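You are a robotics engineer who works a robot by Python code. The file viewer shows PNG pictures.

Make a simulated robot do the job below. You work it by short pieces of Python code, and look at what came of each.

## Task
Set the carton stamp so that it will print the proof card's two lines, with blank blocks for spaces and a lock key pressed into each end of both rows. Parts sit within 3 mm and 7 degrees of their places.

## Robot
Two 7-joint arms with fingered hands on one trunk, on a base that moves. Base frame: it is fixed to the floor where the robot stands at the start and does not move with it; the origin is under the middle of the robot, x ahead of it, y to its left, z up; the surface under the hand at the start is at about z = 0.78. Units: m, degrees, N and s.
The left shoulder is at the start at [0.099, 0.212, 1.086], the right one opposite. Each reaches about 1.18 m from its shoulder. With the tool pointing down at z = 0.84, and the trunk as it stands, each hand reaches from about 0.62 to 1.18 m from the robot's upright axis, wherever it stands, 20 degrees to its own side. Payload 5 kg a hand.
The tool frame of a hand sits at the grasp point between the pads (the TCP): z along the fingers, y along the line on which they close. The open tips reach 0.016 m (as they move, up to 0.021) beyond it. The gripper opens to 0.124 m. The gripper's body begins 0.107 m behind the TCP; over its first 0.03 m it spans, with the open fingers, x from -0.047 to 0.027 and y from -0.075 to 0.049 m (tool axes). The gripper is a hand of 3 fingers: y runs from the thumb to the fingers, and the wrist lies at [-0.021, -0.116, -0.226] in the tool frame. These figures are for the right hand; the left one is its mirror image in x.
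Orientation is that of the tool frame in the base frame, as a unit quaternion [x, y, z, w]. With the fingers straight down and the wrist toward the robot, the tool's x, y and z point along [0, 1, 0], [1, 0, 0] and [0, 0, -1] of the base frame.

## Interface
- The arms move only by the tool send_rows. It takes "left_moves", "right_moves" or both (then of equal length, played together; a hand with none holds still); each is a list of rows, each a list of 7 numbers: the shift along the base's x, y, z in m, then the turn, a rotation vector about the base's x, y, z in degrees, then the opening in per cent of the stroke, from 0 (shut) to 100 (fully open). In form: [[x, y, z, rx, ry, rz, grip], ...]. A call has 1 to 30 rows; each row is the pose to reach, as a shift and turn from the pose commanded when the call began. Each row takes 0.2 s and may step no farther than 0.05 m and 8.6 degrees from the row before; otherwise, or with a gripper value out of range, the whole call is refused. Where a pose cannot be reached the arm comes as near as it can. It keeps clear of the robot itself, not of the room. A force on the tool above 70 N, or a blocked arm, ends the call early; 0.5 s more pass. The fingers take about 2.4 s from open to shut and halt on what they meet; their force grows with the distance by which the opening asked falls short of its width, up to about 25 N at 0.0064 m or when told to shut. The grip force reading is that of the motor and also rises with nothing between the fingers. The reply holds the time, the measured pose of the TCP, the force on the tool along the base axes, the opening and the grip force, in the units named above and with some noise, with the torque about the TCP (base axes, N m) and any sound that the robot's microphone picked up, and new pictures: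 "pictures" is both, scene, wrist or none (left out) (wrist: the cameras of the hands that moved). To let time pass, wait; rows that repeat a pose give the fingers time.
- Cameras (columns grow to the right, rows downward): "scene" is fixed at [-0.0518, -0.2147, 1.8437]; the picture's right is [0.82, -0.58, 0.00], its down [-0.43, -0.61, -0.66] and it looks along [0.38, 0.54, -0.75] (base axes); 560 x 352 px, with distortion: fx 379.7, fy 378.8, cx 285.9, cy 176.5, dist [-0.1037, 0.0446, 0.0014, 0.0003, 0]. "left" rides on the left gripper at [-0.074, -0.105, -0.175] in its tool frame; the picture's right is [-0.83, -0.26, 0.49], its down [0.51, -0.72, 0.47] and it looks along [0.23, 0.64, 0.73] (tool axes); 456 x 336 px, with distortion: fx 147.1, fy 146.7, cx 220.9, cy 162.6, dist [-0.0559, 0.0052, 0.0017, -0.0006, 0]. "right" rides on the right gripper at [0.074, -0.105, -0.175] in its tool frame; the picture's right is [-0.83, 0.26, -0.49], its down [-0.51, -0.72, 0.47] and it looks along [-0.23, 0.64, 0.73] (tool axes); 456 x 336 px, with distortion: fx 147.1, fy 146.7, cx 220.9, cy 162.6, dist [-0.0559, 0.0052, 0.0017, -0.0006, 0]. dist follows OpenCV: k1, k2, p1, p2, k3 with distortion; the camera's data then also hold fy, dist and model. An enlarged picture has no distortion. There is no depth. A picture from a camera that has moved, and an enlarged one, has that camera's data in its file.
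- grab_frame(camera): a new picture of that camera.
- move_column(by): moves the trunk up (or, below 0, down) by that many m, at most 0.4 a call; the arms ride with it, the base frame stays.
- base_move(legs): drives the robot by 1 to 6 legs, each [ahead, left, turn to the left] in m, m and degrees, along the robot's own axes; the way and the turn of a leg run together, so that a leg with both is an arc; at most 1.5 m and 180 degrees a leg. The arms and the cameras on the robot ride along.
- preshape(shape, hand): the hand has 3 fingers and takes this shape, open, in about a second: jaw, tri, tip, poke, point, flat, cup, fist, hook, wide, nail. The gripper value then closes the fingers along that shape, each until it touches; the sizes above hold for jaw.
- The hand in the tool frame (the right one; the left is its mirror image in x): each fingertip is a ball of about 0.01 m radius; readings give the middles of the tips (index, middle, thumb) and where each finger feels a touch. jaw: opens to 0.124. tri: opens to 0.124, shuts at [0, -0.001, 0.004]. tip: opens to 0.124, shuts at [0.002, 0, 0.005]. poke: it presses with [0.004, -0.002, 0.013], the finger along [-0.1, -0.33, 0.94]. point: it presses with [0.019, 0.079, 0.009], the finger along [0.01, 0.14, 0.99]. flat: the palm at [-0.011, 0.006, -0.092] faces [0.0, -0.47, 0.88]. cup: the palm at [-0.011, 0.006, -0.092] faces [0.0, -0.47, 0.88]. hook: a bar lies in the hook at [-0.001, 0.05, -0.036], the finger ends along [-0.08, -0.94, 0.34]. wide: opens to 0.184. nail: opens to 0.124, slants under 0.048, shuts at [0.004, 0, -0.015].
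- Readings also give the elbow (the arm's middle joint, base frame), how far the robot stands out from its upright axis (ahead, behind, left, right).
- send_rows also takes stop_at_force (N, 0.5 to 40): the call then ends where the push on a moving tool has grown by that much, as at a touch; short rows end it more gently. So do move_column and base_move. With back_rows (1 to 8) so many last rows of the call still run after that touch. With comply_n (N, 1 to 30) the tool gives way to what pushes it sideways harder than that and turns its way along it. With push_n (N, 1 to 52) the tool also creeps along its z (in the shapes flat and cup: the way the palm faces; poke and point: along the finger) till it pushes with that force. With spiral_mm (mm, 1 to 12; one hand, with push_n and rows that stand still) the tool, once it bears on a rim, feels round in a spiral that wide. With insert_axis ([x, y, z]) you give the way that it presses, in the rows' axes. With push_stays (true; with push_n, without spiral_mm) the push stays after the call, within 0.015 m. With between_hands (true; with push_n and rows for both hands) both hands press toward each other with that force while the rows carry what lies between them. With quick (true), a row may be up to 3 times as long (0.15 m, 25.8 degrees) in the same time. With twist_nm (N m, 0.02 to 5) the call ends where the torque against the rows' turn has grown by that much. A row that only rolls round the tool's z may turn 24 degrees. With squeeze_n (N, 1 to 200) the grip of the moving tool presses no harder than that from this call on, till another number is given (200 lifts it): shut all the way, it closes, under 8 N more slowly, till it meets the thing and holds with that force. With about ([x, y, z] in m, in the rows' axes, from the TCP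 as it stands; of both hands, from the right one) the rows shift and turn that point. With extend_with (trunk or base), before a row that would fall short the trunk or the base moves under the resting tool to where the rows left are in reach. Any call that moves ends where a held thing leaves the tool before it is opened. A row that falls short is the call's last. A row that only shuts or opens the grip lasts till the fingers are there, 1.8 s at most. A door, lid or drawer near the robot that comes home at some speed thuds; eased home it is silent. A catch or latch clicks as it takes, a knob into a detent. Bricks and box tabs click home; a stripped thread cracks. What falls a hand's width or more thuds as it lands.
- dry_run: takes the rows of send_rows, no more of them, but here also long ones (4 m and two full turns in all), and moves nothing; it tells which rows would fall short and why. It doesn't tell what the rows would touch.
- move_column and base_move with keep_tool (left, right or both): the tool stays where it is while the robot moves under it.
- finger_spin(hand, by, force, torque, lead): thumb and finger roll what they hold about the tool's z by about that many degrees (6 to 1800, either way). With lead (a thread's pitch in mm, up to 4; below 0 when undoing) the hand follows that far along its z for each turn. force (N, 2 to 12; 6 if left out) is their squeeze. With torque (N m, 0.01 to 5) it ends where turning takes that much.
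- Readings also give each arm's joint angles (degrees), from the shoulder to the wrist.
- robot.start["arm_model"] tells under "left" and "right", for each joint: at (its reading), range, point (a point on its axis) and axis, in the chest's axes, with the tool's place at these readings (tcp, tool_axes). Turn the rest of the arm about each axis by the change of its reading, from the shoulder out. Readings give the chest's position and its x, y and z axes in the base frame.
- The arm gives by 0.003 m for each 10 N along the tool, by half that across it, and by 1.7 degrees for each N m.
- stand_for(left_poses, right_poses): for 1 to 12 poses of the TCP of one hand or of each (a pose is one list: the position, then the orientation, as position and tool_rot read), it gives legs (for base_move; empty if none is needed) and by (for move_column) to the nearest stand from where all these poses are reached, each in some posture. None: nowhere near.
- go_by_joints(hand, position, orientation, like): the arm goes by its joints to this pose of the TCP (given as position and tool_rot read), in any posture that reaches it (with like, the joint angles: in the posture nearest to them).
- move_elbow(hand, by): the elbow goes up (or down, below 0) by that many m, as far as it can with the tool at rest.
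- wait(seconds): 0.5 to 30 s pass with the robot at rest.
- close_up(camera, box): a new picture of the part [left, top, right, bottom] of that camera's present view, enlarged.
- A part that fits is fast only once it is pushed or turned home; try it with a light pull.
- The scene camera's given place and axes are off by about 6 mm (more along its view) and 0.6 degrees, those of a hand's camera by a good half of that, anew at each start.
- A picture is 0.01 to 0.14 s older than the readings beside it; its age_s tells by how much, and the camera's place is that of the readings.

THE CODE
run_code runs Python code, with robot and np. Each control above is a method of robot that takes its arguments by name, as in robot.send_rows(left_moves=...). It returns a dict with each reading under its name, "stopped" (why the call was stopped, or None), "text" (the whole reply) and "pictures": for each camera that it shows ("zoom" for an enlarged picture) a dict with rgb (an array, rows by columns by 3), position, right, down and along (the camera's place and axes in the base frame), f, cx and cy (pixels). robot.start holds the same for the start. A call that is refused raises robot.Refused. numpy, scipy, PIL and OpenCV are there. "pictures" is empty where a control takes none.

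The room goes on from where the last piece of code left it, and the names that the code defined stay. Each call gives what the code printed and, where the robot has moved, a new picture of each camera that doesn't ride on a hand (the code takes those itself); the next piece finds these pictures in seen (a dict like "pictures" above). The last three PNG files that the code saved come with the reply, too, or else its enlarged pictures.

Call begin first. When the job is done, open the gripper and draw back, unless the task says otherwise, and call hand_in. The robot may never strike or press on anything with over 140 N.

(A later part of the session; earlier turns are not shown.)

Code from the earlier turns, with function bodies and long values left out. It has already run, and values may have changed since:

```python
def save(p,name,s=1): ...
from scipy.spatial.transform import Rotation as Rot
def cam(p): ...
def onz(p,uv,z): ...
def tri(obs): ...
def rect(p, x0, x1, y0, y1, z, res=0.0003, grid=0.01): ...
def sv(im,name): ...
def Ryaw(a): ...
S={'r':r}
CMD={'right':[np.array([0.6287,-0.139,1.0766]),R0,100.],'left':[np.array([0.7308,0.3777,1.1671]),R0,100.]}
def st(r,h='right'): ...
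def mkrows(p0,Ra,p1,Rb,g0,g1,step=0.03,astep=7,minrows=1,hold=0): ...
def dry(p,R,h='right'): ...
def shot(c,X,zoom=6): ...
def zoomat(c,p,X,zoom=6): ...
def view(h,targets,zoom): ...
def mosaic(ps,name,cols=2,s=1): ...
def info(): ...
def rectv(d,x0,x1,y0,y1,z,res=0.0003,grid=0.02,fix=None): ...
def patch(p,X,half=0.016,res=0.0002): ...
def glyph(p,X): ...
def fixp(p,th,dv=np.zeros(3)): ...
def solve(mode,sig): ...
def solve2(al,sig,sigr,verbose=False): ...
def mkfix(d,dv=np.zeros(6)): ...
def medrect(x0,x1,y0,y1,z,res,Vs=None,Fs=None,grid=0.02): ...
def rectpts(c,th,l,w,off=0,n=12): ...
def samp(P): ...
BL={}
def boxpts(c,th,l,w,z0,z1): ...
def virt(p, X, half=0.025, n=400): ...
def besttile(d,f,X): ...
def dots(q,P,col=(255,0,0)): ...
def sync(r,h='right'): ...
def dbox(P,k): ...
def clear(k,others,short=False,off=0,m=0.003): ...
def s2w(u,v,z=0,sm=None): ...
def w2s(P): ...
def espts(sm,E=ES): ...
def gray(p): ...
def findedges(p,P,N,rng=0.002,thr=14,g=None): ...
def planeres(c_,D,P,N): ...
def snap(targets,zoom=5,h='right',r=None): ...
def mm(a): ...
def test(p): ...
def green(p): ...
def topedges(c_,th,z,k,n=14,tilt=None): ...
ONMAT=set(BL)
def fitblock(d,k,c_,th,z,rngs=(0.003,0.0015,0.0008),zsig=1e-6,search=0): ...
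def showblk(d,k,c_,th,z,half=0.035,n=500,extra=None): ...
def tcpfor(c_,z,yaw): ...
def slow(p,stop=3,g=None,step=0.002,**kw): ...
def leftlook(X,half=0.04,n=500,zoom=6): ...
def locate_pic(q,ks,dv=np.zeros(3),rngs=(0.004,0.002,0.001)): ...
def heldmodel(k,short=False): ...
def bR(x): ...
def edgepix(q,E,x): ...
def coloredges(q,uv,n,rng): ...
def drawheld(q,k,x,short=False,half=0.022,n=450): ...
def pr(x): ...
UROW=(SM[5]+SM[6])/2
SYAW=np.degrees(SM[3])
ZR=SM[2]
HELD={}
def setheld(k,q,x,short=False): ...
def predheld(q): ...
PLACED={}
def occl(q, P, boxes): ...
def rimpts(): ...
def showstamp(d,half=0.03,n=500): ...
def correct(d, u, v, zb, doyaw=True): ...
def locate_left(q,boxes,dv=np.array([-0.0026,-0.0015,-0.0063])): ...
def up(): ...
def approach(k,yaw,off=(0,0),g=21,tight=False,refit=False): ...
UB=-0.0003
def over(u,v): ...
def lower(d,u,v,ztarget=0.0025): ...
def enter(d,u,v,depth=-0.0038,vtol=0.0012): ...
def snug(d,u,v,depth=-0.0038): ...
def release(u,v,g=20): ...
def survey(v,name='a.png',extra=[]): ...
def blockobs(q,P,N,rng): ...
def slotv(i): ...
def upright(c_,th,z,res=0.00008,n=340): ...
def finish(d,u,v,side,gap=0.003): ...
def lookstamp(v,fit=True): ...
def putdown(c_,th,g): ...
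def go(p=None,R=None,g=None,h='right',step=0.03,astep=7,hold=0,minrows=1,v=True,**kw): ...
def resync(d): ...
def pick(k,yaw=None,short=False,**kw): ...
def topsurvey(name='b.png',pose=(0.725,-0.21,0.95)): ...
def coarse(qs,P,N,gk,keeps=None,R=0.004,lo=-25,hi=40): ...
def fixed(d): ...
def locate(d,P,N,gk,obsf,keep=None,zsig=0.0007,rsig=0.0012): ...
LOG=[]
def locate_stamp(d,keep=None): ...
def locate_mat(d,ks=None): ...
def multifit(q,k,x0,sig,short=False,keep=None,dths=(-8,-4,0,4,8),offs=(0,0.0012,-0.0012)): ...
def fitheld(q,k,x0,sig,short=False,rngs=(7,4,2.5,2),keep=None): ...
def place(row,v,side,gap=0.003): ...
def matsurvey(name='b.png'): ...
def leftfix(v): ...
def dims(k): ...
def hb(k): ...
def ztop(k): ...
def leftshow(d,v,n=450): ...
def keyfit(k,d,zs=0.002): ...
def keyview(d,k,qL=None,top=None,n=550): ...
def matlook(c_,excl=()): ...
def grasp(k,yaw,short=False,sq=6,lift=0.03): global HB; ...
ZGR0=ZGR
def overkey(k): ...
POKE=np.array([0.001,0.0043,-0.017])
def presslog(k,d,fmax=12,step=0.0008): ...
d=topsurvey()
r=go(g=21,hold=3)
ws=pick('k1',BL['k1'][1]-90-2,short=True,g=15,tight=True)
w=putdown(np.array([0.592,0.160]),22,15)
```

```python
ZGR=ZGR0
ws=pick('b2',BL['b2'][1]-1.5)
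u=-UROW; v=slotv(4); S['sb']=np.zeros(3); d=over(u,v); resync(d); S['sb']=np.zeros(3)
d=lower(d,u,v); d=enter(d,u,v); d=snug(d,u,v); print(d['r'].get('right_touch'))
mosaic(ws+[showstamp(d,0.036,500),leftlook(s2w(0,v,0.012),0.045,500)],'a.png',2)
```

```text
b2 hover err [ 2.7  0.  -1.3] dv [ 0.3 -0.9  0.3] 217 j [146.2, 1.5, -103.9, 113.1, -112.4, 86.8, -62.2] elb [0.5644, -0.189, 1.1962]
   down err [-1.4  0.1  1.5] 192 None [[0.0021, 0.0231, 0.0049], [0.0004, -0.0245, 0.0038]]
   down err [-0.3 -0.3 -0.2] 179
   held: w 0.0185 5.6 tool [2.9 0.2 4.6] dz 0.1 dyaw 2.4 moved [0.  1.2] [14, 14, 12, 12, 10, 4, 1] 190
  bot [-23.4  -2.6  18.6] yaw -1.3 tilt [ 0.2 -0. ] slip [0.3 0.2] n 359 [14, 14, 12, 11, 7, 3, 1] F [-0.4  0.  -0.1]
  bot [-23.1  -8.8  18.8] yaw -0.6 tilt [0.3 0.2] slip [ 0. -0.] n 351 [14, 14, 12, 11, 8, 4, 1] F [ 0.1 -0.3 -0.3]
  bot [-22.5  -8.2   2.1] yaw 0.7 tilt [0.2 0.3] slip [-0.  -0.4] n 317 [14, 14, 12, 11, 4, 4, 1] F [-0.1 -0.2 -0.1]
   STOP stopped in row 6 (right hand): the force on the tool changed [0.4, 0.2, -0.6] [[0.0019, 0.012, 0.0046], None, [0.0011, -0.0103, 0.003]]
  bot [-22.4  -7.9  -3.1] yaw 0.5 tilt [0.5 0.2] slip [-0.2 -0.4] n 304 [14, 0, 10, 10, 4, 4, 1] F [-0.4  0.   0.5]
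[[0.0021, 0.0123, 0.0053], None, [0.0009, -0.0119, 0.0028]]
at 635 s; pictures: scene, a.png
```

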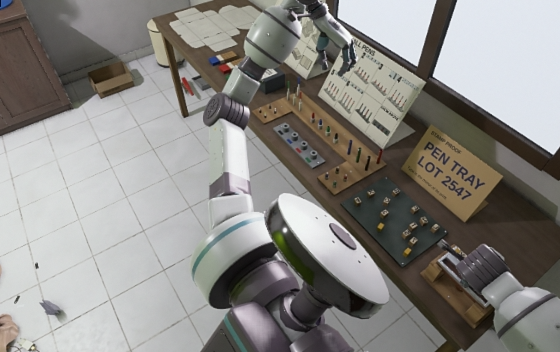

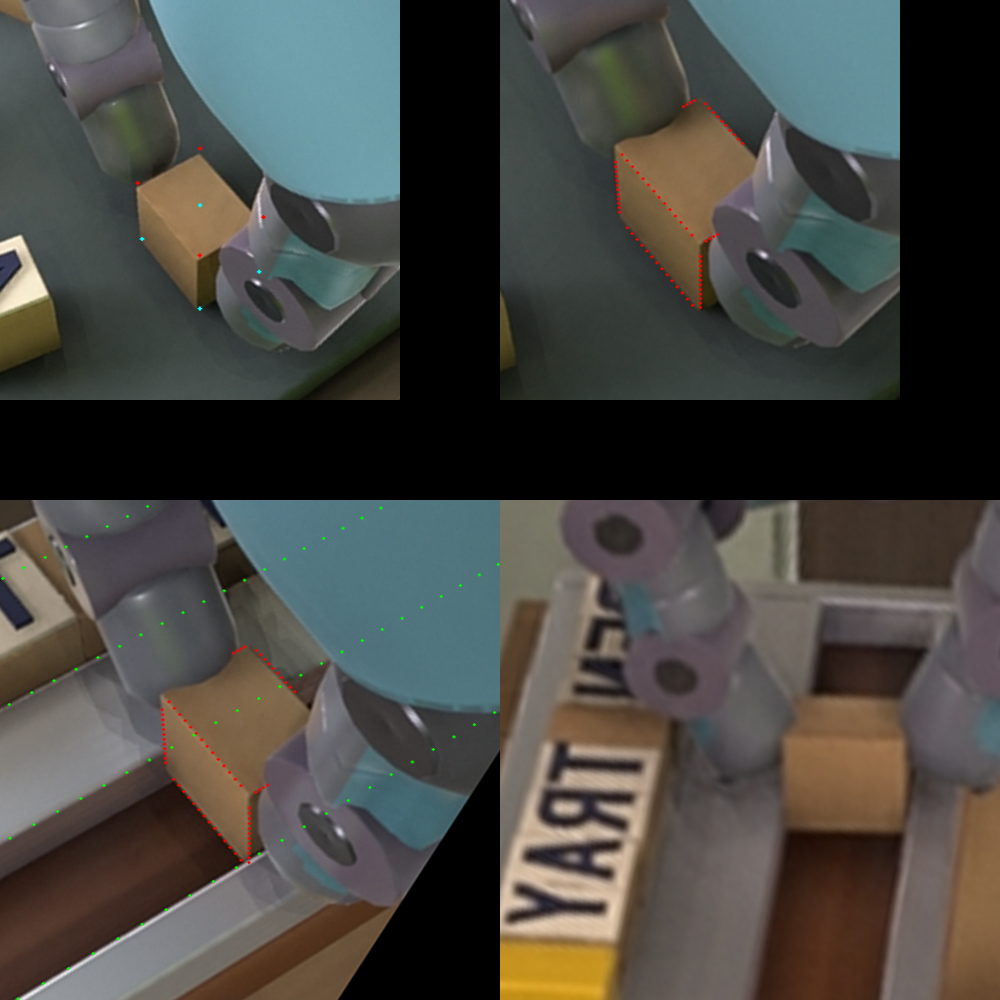

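```python
_release=release
def release(u,v,g=19): return _release(u,v,g)
release(u,d['bot'][1]); d=topsurvey()
print(clear('2',ONMAT,True))
ws=pick('2',BL['2'][1]-90-2,short=True,g=17); w=putdown(np.array([0.690,0.160]),20,17)
mosaic(ws+[w],'a.png',3)
```

```text
[('k2', 21.9, 71.3, ('w', np.float64(12.0))), ('Y', 22.3, 55.0, np.float64(1.12)), ('A', 22.1, 39.5, np.float64(1.0)), ('R', 21.6, 23.9, np.float64(1.05)), ('T2', 22.1, 7.8, np.float64(1.09)), ('b1', 21.6, -8.3, ('w', np.float64(12.8))), ('N', 21.4, -23.5, np.float64(0.97)), ('E', 21.4, -39.4, np.float64(0.97)), ('P', 22.0, -55.4, np.float64(1.05)), ('k3', 21.9, -71.0, ('w', np.float64(11.5)))] pitch [16.3 15.5 15.6 16.1 16.1 15.2 15.9 16.  15.6]
   [('b2', -21.9, -9.2, ('w', np.float64(15.3)))] pitch []
[(np.float64(4.8), 'T1'), (np.float64(15.6), 'L')]
2 hover err [0.2 1.3 3.2] dv [-0.2  0.3  0.5] 264 j [142.7, 16.5, -103.1, 107.7, -113.6, 92.3, -66.0] elb [0.5635, -0.3166, 1.1542]
   down err [-0.1 -1.9 -1.3] 213 None [[0.0014, 0.0202, 0.0057], [0.0001, -0.0207, 0.0025]]
   down err [ 0.5  0.2 -0.1] 207
   held: w 0.0142 6.4 tool [ 0.9 -0.1  4.2] dz -0.1 dyaw 4.2 moved [ 0.4 -0.3] [14, 14, 12, 12, 7, 4, 3] 160
   put: height 0.5 [691.  159.4] 19.8 214 [139.4, -1.6, -103.9, 87.8, -90.4, 111.6, -20.3]
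   now 2 [690.9 159.4] 19.0 [27, 28, 24, 28] 319
at 666 s; pictures: scene, b.png, a.png
```

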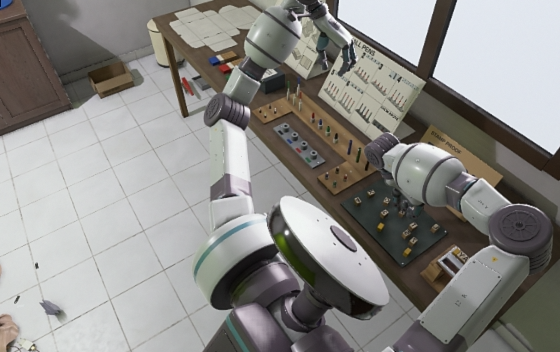

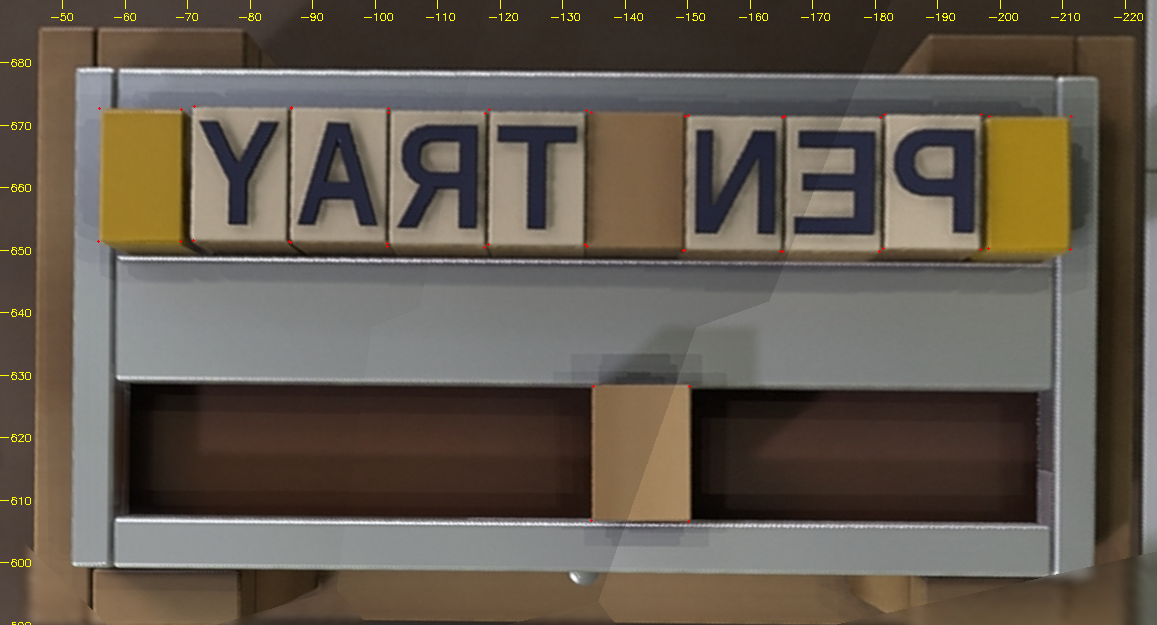

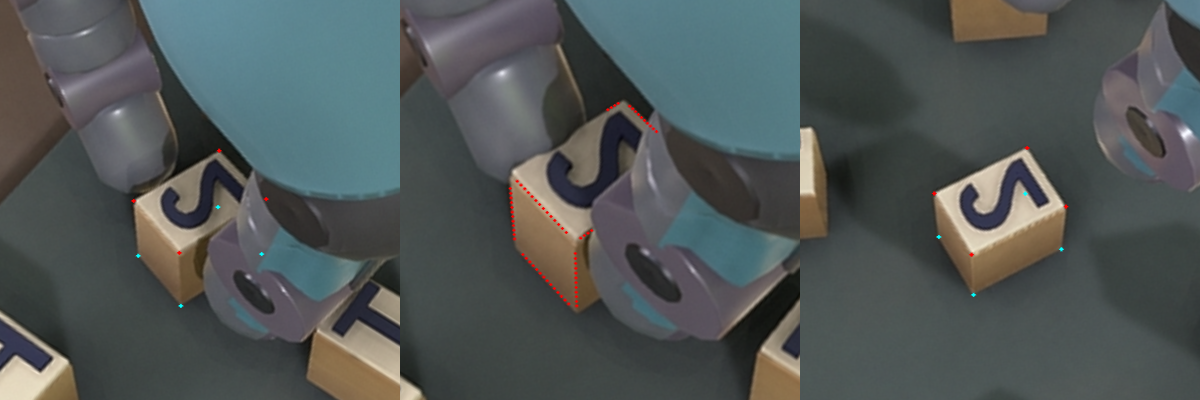

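```python
def place(row,v,side,gap=0.003):
    u=row*UROW; S['sb']=np.zeros(3); d=over(u,v+side*gap); resync(d); S['sb']=np.zeros(3); S['d']=d
    assert abs(d['x'][4])<4 and abs(d['x'][5])<4 and d['e'][0][0]+d['e'][1][0]>=18 and d['e'][2][0]>=6 and d['nin']>180
    return finish(d,u,v,side,gap)
ws=pick('2',BL['2'][1]-1.5); w=place(-1,0.0077,1); d=topsurvey()
mosaic(ws+[w],'a.png',3)
```

```text
2 hover err [2.5 0.8 0.3] dv [-0.4  0.2  0.4] 348 j [142.6, 18.6, -101.9, 112.3, -118.4, 70.7, -95.8] elb [0.5632, -0.3321, 1.143]
   down err [-0.3 -1.   0.9] 276 None [[0.0017, 0.0225, 0.0049], [-0.001, -0.0227, 0.0032]]
   down err [ 0.  -0.2  0.8] 274
   held: w 0.0163 5.7 tool [ 1.9 -0.4  5.3] dz 0.1 dyaw 2.5 moved [-0.3  0.3] [14, 14, 12, 12, 10, 4, 0] 219
  bot [-25.4  13.5  17. ] yaw 0.1 tilt [-0.3  0.3] slip [-0.1  0.1] n 329 [14, 14, 12, 11, 10, 4, 0] F [-0.5 -0.3  0. ]
  bot [-22.7  10.5  15.9] yaw -0.1 tilt [-0.2  0.2] slip [0.  0.1] n 354 [14, 14, 12, 11, 10, 4, 0] F [-0.2  0.2  0.6]
  bot [-21.3  10.    2.9] yaw -0.1 tilt [-0.2  0.2] slip [-0.1 -0.1] n 325 [14, 14, 12, 12, 10, 4, 0] F [-0.1  0.  -0.1]
  bot [-22.3  10.5   2.1] yaw -0.1 tilt [-0.4  0.2] slip [-0.1 -0.2] n 325 [14, 14, 12, 12, 10, 4, 0] F [ 0.1 -0.5  0.4]
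   STOP stopped in row 3 (right hand): the force on the tool changed [-0.4, 0.4, -0.2] [[0.002, 0.0111, 0.0061], None, [0.0014, -0.0108, 0.0061]]
  bot [-22.6  10.4   1.4] yaw 0.2 tilt [-0.6  0.3] slip [-0.3 -0.2] n 328 [14, 14, 12, 10, 10, 4, 0] F [-0.4  0.2 -0.2]
   sweep 0.9 -0.2
  bot [-22.3  10.2   1.3] yaw -0.2 tilt [0.1 0.3] slip [-0.1 -0.2] n 325 [14, 14, 12, 8, 10, 4, 0] F [-1.3 -0.   2. ]
   sweep 0.6 0.2
  bot [-21.9  10.2   1.5] yaw 0.3 tilt [-0.4  0.5] slip [-0.5 -0.3] n 324 [14, 14, 12, 7, 10, 4, 0] F [-1.  -0.6  1. ]
   sweep -1.2 -0.3
  bot [-22.3   9.7   0.4] yaw 0.5 tilt [-0.8  0.4] slip [-0.2 -0.7] n 323 [14, 9, 12, 7, 10, 3, 0] F [-1.2  0.   1.2]
   sweep 1.2 -0.5
  bot [-22.    9.5  -1.2] yaw -0.1 tilt [-1.2  0.6] slip [-0.6 -0.7] n 321 [13, 0, 11, 2, 10, 4, 0] F [-2.6 -0.4  0.2]
Traceback (most recent call last):
  File "code75", line 6, in <module>
    ws=pick('2',BL['2'][1]-1.5); w=place(-1,0.0077,1); d=topsurvey()
                                   ~~~~~^^^^^^^^^^^^^
  File "code75", line 5, in place
    return finish(d,u,v,side,gap)
  File "code46", line 3, in finish
    d=lower(d,u,v+side*gap); d=enter(d,u,v+side*gap); d=snug(d,u,v); w=showstamp(d,0.036,500)
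                               ~~~~~^^^^^^^^^^^^^^^^
  File "code41", line 35, in enter
    raise RuntimeError('not in')
RuntimeError: not in
at 703 s; pictures: scene, 1608_zoom.png, 1612_zoom.png, 1613_zoom.png
```

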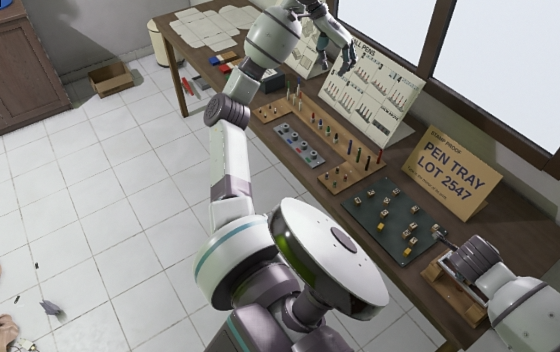

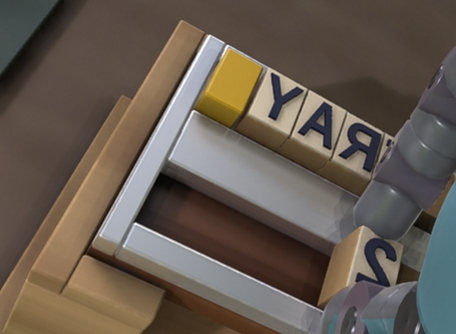

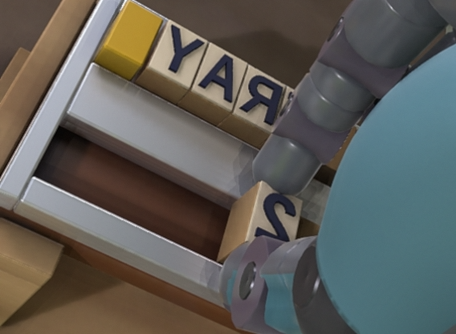

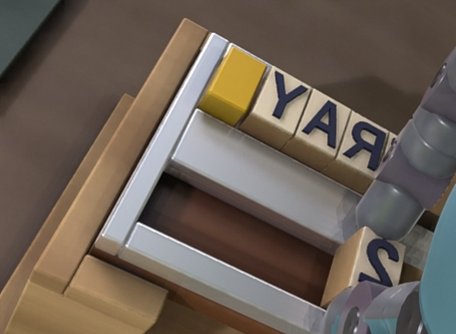

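```python
def deepen(d,dz):
    c_,R_=cam(d['q']); HELD['pc']=HELD['pc']*(1+dz/(c_[2]-d['x'][2]))
def enter(d,u,v,depth=-0.0036,vtol=0.0012):
    for i in range(3):
        if abs(d['bot'][0]-u-UB)<0.0006 and abs(d['x'][3]-SYAW)<1.0 and abs(d['bot'][1]-v)<vtol: break
        p,Rb=correct(d,u+UB,v,0.0025); go(p,Rb,v=False); d=lookstamp(v)
    S['bias']=d['tcp']-CMD['right'][0]
    p,Rb=correct(d,u+UB,v,depth,False); r=slow(p,2,step=0.001); d=lookstamp(v)
    if r['stopped'] and 0.0005<d['bot'][2]<0.0025:
        print('   deepen',mm(d['bot'][2]-0.0003)); deepen(d,d['bot'][2]-0.0003); d=lookstamp(v)
    for i in range(5):
        if d['bot'][2]<-0.002: return d
        e=u+UB-d['bot'][0]; Fx=d['r']['right_mean force'][0]; sw=e+np.sign(e)*0.0005
        if i>=1 and abs(Fx)>1.5 and d['bot'][2]<-0.0008: sw=np.sign(Fx)*0.0007
        elif i>=2: sw=-np.sign(S['sw'])*0.0014
        S['sw']=sw; dy=float(np.clip(SYAW-d['x'][3],-2,2)); print('   sweep',mm(sw),round(dy,1))
        rows=[[sw*min(1,(j+1)/6),0,0,0,0,dy*min(1,(j+1)/6),0] for j in range(11)]
        r=robot.send_rows(right_moves=rows,push_n=2); CMD['right'][1]=Rot.from_euler('z',dy,degrees=True)*CMD['right'][1]
        d=lookstamp(v); CMD['right'][0]=d['vis']-S['sb']
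    if d['bot'][2]<-0.002: return d
    raise RuntimeError('not in')
d=LOG[-1]; deepen(d,0.0011); u=-UROW; v=0.0077
go(CMD['right'][0]+[-0.0008,0,0],v=False); d=lookstamp(v)
d=snug(d,u,v); w=showstamp(d,0.036,500); assert d['bot'][2]<-0.002
release(u,d['bot'][1]); d=topsurvey(); save(w,'a.png')
```

```text
bot [-21.4   9.   -2.2] yaw 0.2 tilt [-1.3  0.5] slip [-0.6 -0.7] n 314 [13, 0, 10, 4, 10, 4, 0] F [-2.3 -0.3 -0. ]
  bot [-21.9   9.1  -4.4] yaw -0.5 tilt [-0.1  0.5] slip [-0.2  0.2] n 316 [14, 0, 8, 6, 10, 4, 0] F [-1.5  0.   0.3]
  bot [-22.    7.2  -3.4] yaw -0.5 tilt [-0.8  0.4] slip [-0.3  0.2] n 326 [14, 0, 10, 5, 10, 4, 0] F [-1.   0.  -0.1]
  bot [-22.    7.2  -3.4] yaw -0.7 tilt [-0.6  0.4] slip [-0.3  0.2] n 325 [14, 0, 10, 7, 10, 4, 0] F [-0.4 -0.2  0.2]
   [('k2', 21.9, 71.3, ('w', np.float64(11.9))), ('Y', 22.3, 55.0, np.float64(1.12)), ('A', 22.1, 39.4, np.float64(0.99)), ('R', 21.6, 23.9, np.float64(1.04)), ('T2', 22.2, 7.7, np.float64(1.08)), ('b1', 21.6, -8.3, ('w', np.float64(12.9))), ('N', 21.4, -23.6, np.float64(0.96)), ('E', 21.4, -39.4, np.float64(0.96)), ('P', 21.9, -55.4, np.float64(1.04)), ('k3', 21.9, -71.3, ('w', np.float64(11.6)))] pitch [16.3 15.6 15.5 16.2 16.  15.3 15.8 16.  15.9]
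   [('2', -21.6, 7.6, np.float64(1.19)), ('b2', -21.9, -9.2, ('w', np.float64(13.7)))] pitch [16.8]
at 714 s; pictures: scene, b.png, a.png
```

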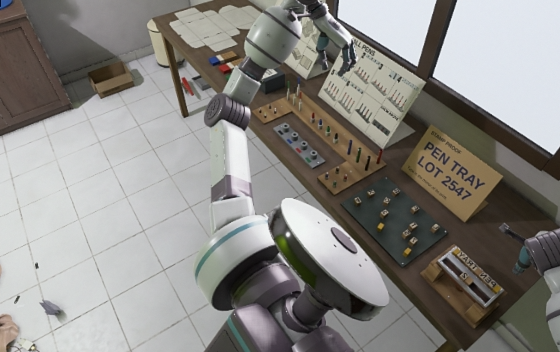

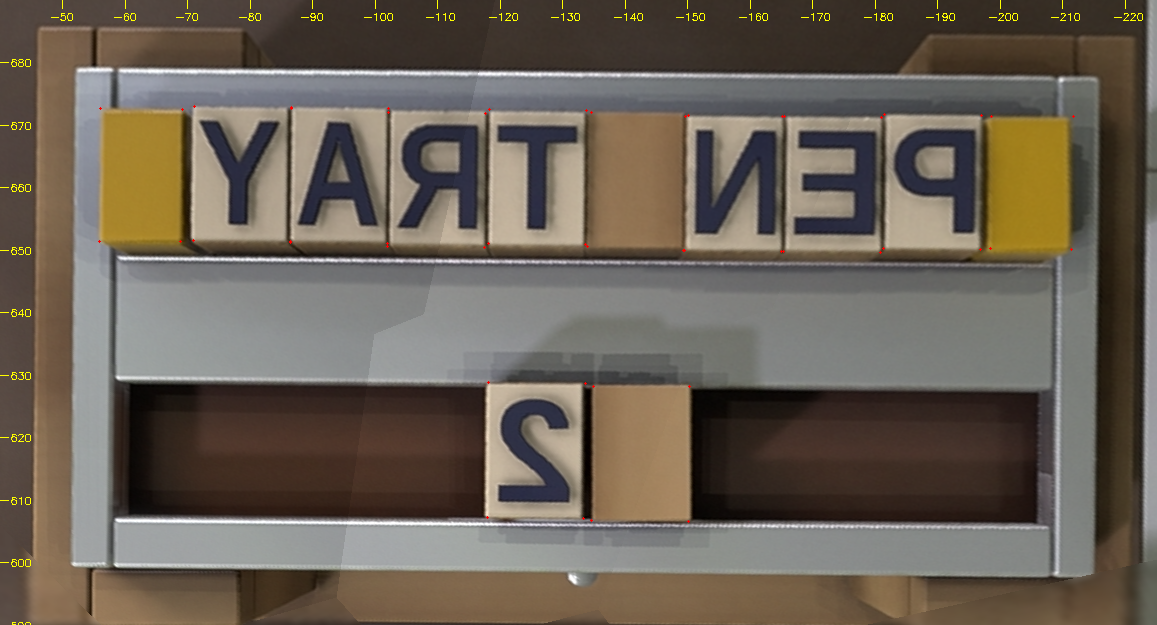

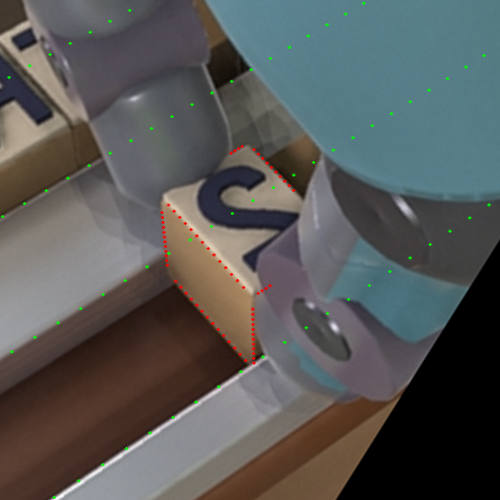

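```python
UB=-0.0005
print(clear('T1',ONMAT,True)); yaw=BL['T1'][1]-90-1
go(tcpfor(BL['T1'][0],0.94,0),Ryaw(-45),v=False); print(dry(tcpfor(BL['T1'][0],0.93,yaw),Ryaw(yaw))[:200])
ws=pick('T1',yaw,short=True,g=17); w=putdown(np.array([0.690,0.150]),15,17)
mosaic(ws+[w],'a.png',3)
```

```text
[(np.float64(24.8), '5'), (np.float64(17.6), '5')]
every row is in reach
right fingertips at the last pose, as now bent (base frame): [[0.68, 0.076, 0.924], [0.669, 0.105, 0.987], [0.683, 0.121, 0.926]]
T1 hover err [ 1.1  0.9 -0.6] dv [-1.1  1.2  0.5] 200 j [148.6, 2.0, -110.2, 89.3, -71.6, 109.1, -4.3] elb [0.5684, -0.1931, 1.1846]
   down err [-0.8  0.1  0.4] 175 None [[0.0027, 0.0203, 0.0056], [0.0005, -0.0221, 0.004]]
   held: w 0.0106 6.0 tool [ 2.  -0.8  4.8] dz 0.0 dyaw 4.5 moved [-0.1  0.5] [14, 14, 12, 12, 9, 4, 0] 109
   put: height 1.3 [690.4 149.1] 14.7 171 [146.6, -2.1, -108.7, 88.1, -81.3, 108.2, -16.2]
   now T1 [691.  149.9] 14.2 [28, 28, 28, 26] 265
at 740 s; pictures: scene, a.png
```

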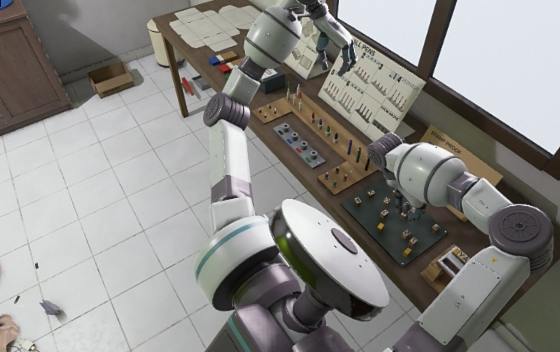

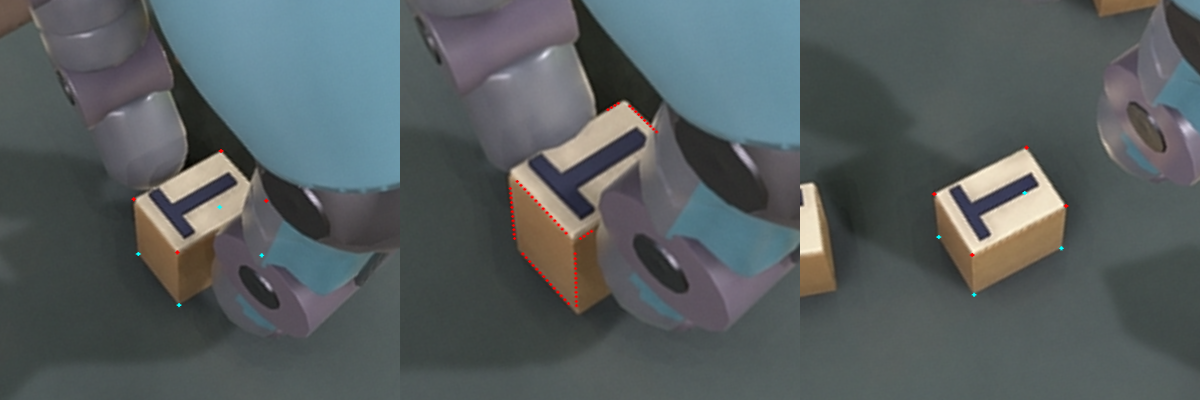

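```python
assert not HELD and 'T1' in ONMAT and abs(BL['T1'][0][1]-0.15)<0.005
ws=pick('T1',BL['T1'][1]-1.5); w=place(-1,-0.0239,-1,gap=0.004); d=topsurvey()
mosaic(ws+[w],'a.png',3)
```

```text
T1 hover err [ 1.1 -2.1  1. ] dv [0.5 0.5 0.1] 326 j [145.9, 18.8, -102.4, 113.5, -116.2, 73.4, -91.3] elb [0.5605, -0.3291, 1.1499]
   down err [ 0.4 -0.5 -0.4] 264 None [[0.0015, 0.0229, 0.0056], [-0.0004, -0.0235, 0.0041]]
   held: w 0.0162 6.0 tool [ 2.2 -0.   3.9] dz -0.0 dyaw 2.9 moved [0.5 0.3] [14, 14, 12, 12, 8, 4, 0] 197
  bot [-22.9 -25.6  17.9] yaw 0.1 tilt [ 0.3 -0.2] slip [-0.1 -0. ] n 281 [14, 14, 12, 11, 9, 4, 0] F [ 0.6  0.1 -0. ]
  bot [-23.4 -28.4  18. ] yaw 0.0 tilt [ 0.3 -0.1] slip [0.1 0. ] n 281 [14, 14, 12, 11, 7, 4, 0] F [ 0.2  0.1 -0.4]
  bot [-21.8 -27.6   2.7] yaw -0.4 tilt [0.3 0. ] slip [-0.2  0.1] n 266 [14, 1, 10, 9, 7, 4, 1] F [ 0.  -0.1  0.4]
   STOP stopped in row 5 (right hand): the force on the tool changed [-0.3, -0.2, -0.5] [[0.0021, 0.0109, 0.0051], None, [-0.0004, -0.0107, 0.0044]]
  bot [-22.4 -27.9   0.5] yaw -0.0 tilt [0.4 0.2] slip [-0.4  0.2] n 264 [14, 1, 9, 6, 7, 3, 1] F [-0.8  0.3  0.1]
   deepen 0.2
  bot [-22.2 -28.1   0.2] yaw 0.0 tilt [0.3 0.2] slip [-0.4  0.2] n 266 [14, 0, 9, 7, 7, 2, 0] F [-1.5 -0.1  0.2]
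   sweep -0.8 -0.0
  bot [-22.3 -28.2  -2.7] yaw 0.0 tilt [ 0.1 -0.1] slip [-0.2  0.2] n 265 [14, 0, 7, 4, 7, 4, 1] F [0.3 0.2 2.3]
  bot [-22.6 -24.5  -2.7] yaw -0.9 tilt [ 0.1 -0.2] slip [-0.3  0.4] n 265 [14, 0, 0, 1, 7, 3, 1] F [-0.7 -1.2  4.8]
  bot [-22.5 -23.6  -3. ] yaw -1.1 tilt [ 0.4 -0.4] slip [-0.2  0.4] n 270 [14, 0, 0, 0, 6, 4, 2] F [-0.  -2.7  6.7]
   [('k2', 21.9, 71.3, ('w', np.float64(11.9))), ('Y', 22.3, 55.0, np.float64(1.12)), ('A', 22.1, 39.4, np.float64(0.99)), ('R', 21.5, 23.9, np.float64(1.04)), ('T2', 22.1, 7.7, np.float64(1.08)), ('b1', 21.6, -8.3, ('w', np.float64(12.9))), ('N', 22.1, -23.6, np.float64(0.97)), ('E', 21.3, -39.4, np.float64(0.96)), ('P', 21.9, -55.5, np.float64(1.03)), ('k3', 21.9, -71.3, ('w', np.float64(11.6)))] pitch [16.3 15.6 15.5 16.2 16.  15.3 15.8 16.1 15.8]
   [('2', -21.7, 7.7, np.float64(1.19)), ('b2', -21.9, -9.2, ('w', np.float64(12.2))), ('T1', -21.7, -24.5, np.float64(1.11))] pitch [16.9 15.3]
at 780 s; pictures: scene, b.png, a.png
```

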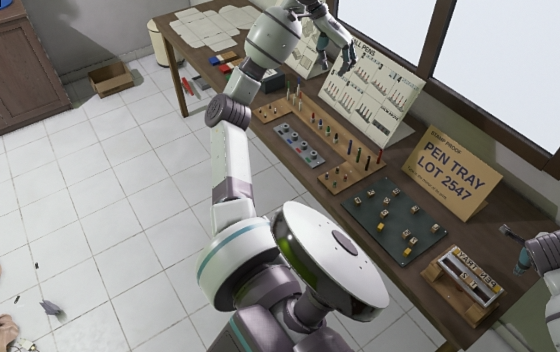

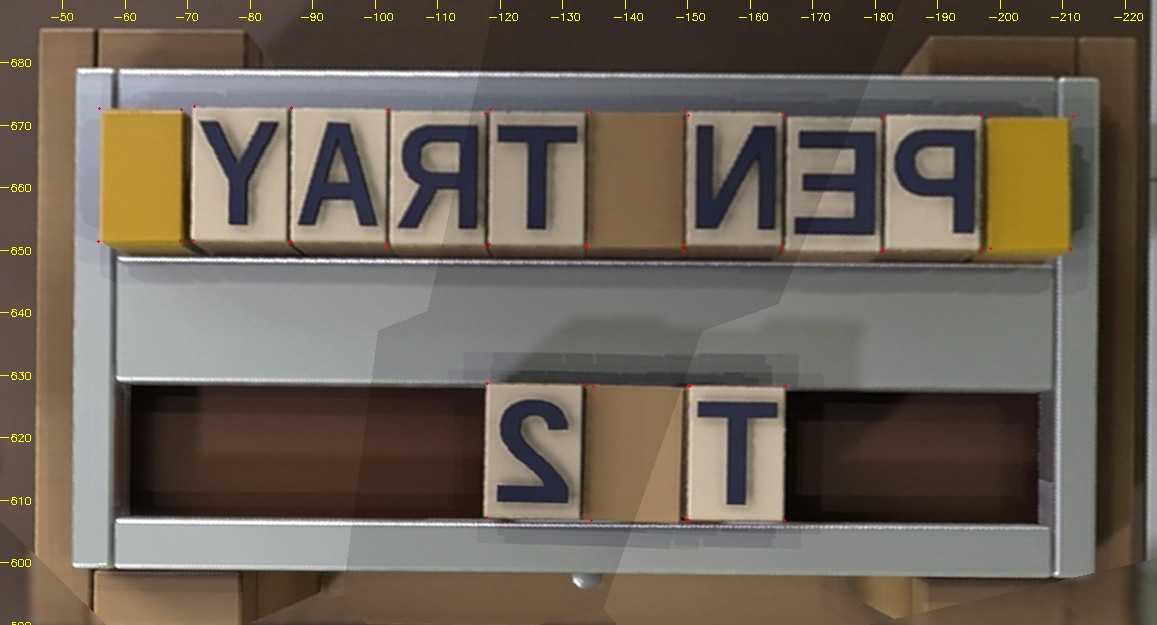

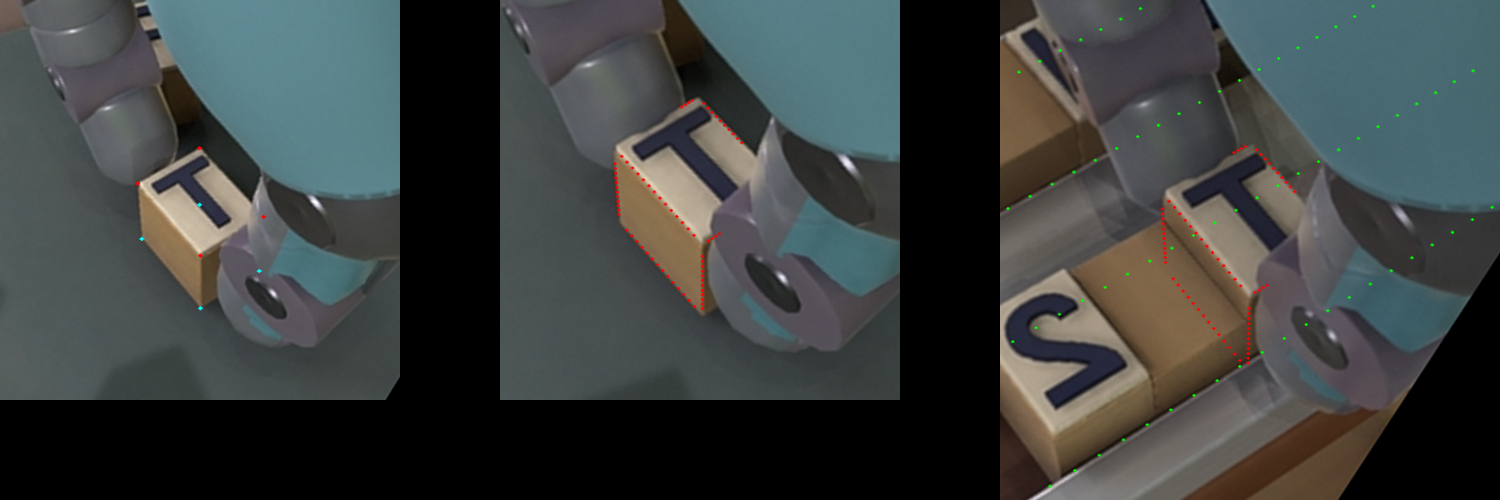

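```python
def maxdepth(d): return float(np.clip(d['bot'][2]-(d['vis'][2]-0.0207-ZR)+0.0006,-0.0040,-0.0022))
def snug(d,u,v):
    for i in range(4):
        F=d['r']['right_mean force']; dep=maxdepth(d)
        if abs(d['bot'][1]-v)<0.0005 and d['bot'][2]<dep+0.0008 and F[2]<1.5: break
        p,Rb=correct(d,u+UB,v,dep,False); p0=CMD['right'][0]; p[0]=p0[0]+np.clip(0.3*(p[0]-p0[0])+0.0003*F[0],-0.0005,0.0005)
        if F[2]>1.2: p[2]=p0[2]+0.0003*F[2]+0.0004
        go(p,step=0.001,v=False); d=lookstamp(v)
    return d
def finish(d,u,v,side,gap=0.003):
    d=lower(d,u,v+side*gap); d=enter(d,u,v+side*gap,maxdepth(d)); d=snug(d,u,v); w=showstamp(d,0.036,500)
    assert d['bot'][2]<-0.0014
    release(u,d['bot'][1]); return w
def fixblank():
    PLACED['b1'][0]=(PLACED['T2'][0]+PLACED['N'][0])/2; PLACED['b2'][0]=(PLACED['2'][0]+PLACED['T1'][0])/2
fixblank(); ZGR=ZGR0+0.0003
ws=pick('5',BL['5'][1]-1.5); w=place(-1,0.0237,1); d=topsurvey(); fixblank()
mosaic(ws+[w],'a.png',3)
```

```text
5 hover err [1.9 1.  0.3] dv [0.2 0.7 0.7] 189 j [140.4, 22.4, -97.4, 122.7, -118.9, 90.7, -75.4] elb [0.5578, -0.3597, 1.1204]
   down err [0.3 0.  0.1] 139 None [[0.0014, 0.0235, 0.0045], [0.0005, -0.0236, 0.003]]
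   held: w 0.0185 6.2 tool [1.5 0.9 5.1] dz 0.2 dyaw 2.5 moved [1.3 0.1] [14, 14, 12, 12, 10, 4, 0] 112
  bot [-21.7  27.6  15.1] yaw -2.6 tilt [0.1 0. ] slip [0.1 0.3] n 261 [14, 14, 12, 11, 10, 4, 0] F [-0.5  0.2 -0.2]
  bot [-22.4  26.9  15.3] yaw -0.3 tilt [0.2 0.1] slip [0. 0.] n 285 [14, 14, 12, 11, 10, 4, 0] F [ 0.2 -0.1 -0.1]
  bot [-22.5  26.9   3.2] yaw 0.5 tilt [0.1 0.2] slip [-0.1 -0.2] n 262 [14, 14, 12, 11, 10, 4, 0] F [0.2 0.3 0.1]
  bot [-22.4  25.6  -4. ] yaw 1.5 tilt [-0.4  0.1] slip [ 0.1 -0.4] n 235 [14, 0, 10, 9, 10, 4, 0] F [ 0.6  0.1 -0.2]
  bot [-22.7  25.1  -2. ] yaw 1.3 tilt [-0.3  0.1] slip [ 0.  -0.4] n 198 [14, 0, 11, 10, 10, 4, 0] F [0. 0. 0.]
  bot [-21.9  23.9  -3.5] yaw 1.2 tilt [-0.2  0.1] slip [-0.1 -0.3] n 245 [14, 0, 10, 10, 10, 4, 0] F [-0.3 -0.2  0.1]
   [('k2', 21.9, 71.3, ('w', np.float64(12.0))), ('Y', 22.3, 55.0, np.float64(1.11)), ('A', 22.2, 39.5, np.float64(0.98)), ('R', 21.6, 24.0, np.float64(1.03)), ('T2', 22.2, 7.8, np.float64(1.07)), ('b1', 22.1, -8.0, ('w', np.float64(12.8))), ('N', 22.1, -23.6, np.float64(0.97)), ('E', 21.4, -39.4, np.float64(0.96)), ('P', 22.0, -55.4, np.float64(1.03)), ('k3', 21.9, -71.3, ('w', np.float64(11.5)))] pitch [16.3 15.5 15.5 16.2 15.8 15.6 15.8 16.  15.9]
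   [('5', -21.9, 23.9, None), ('2', -21.7, 7.4, np.float64(1.19)), ('b2', -21.7, -8.4, ('w', np.float64(12.4))), ('T1', -21.6, -24.4, np.float64(1.11))] pitch [16.5 15.8 16. ]
at 810 s; pictures: scene, b.png, a.png
```

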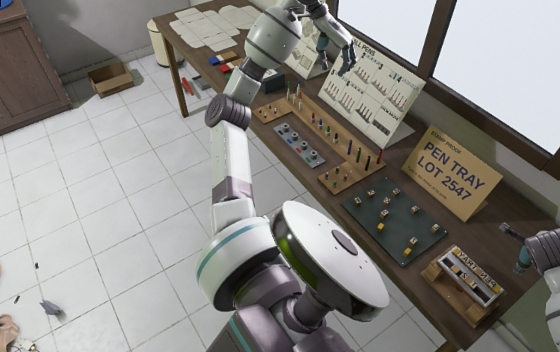

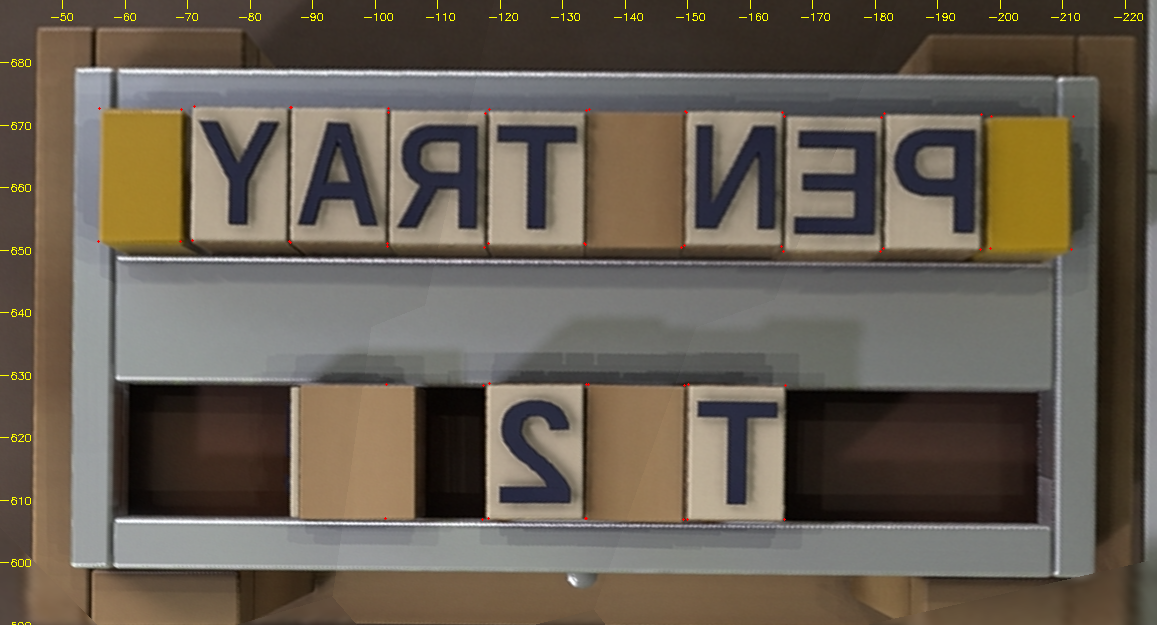

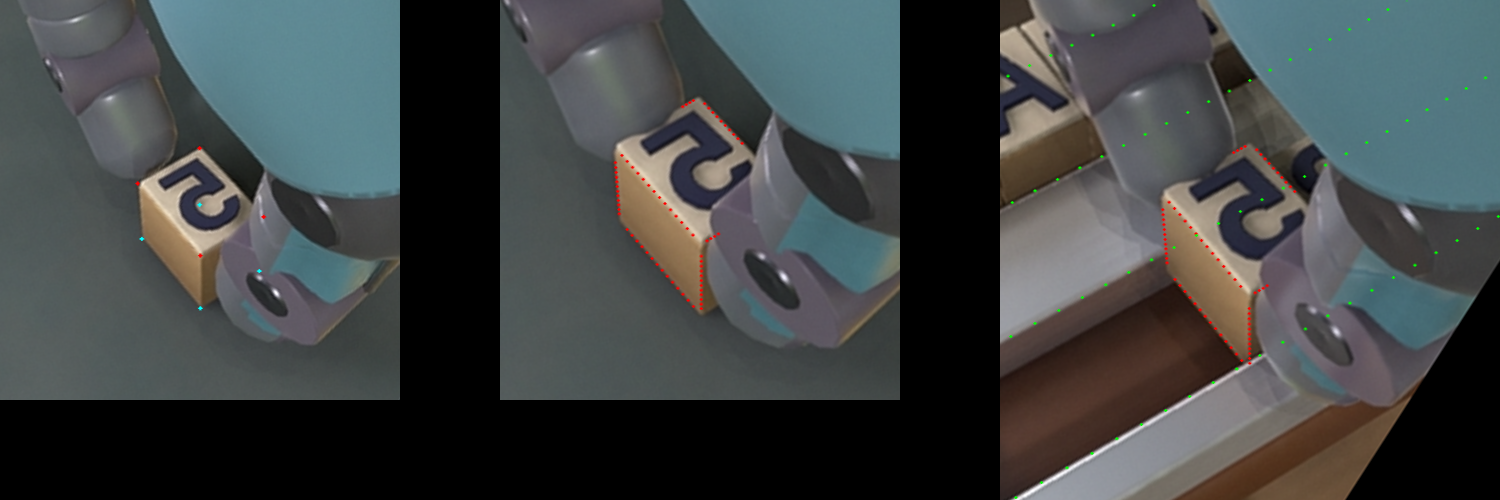

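```python
del PLACED['5']
go([0.66,0.0,0.96],Ryaw(0),v=False); go([0.70,0.42,1.10],Ryaw(-80),h='left',v=False); go([0.70,0.33,0.98],h='left',v=False)
r=robot.preshape(shape='nail',hand='right'); CMD['right'][2]=100.
ims=[]
for g in (26,19):
    r=go(g=g,hold=3); print(r['right_fingertips']); X=np.array(r['right_position'])
    ims.append(leftlook(X+[0,0,0.01],0.055,600))
go(s2w(-0.022,0.02,0.06),v=False); d=lookstamp(0.03); resync(d)
X=s2w(-UROW,0.037,0.0)
ims+= [virt(besttile(d,fixed(d),X),X,0.035,600),leftlook(X,0.04,600)]
mosaic(ims,'a.png',2)
```

```text
t=818.9 pos=[0.6609, -0.0009, 0.9607] yaw/tilt=[-0.1 -0.2  0. ] F=[0.15, -0.19, 0.08] w=0.0319 gf=0.0 stop=None
[[0.0037, 0.0266, -0.0136], [-0.0133, -0.0052, -0.0577], [0.002, -0.0276, -0.0168]]
t=820.5 pos=[0.6609, -0.0009, 0.9607] yaw/tilt=[-0.1 -0.2  0. ] F=[0.06, -0.05, 0.22] w=0.0242 gf=0.1 stop=None
[[0.0054, 0.0226, -0.0141], [-0.0131, -0.0039, -0.0572], [0.0029, -0.0236, -0.017]]
at 822 s; pictures: scene, a.png
```

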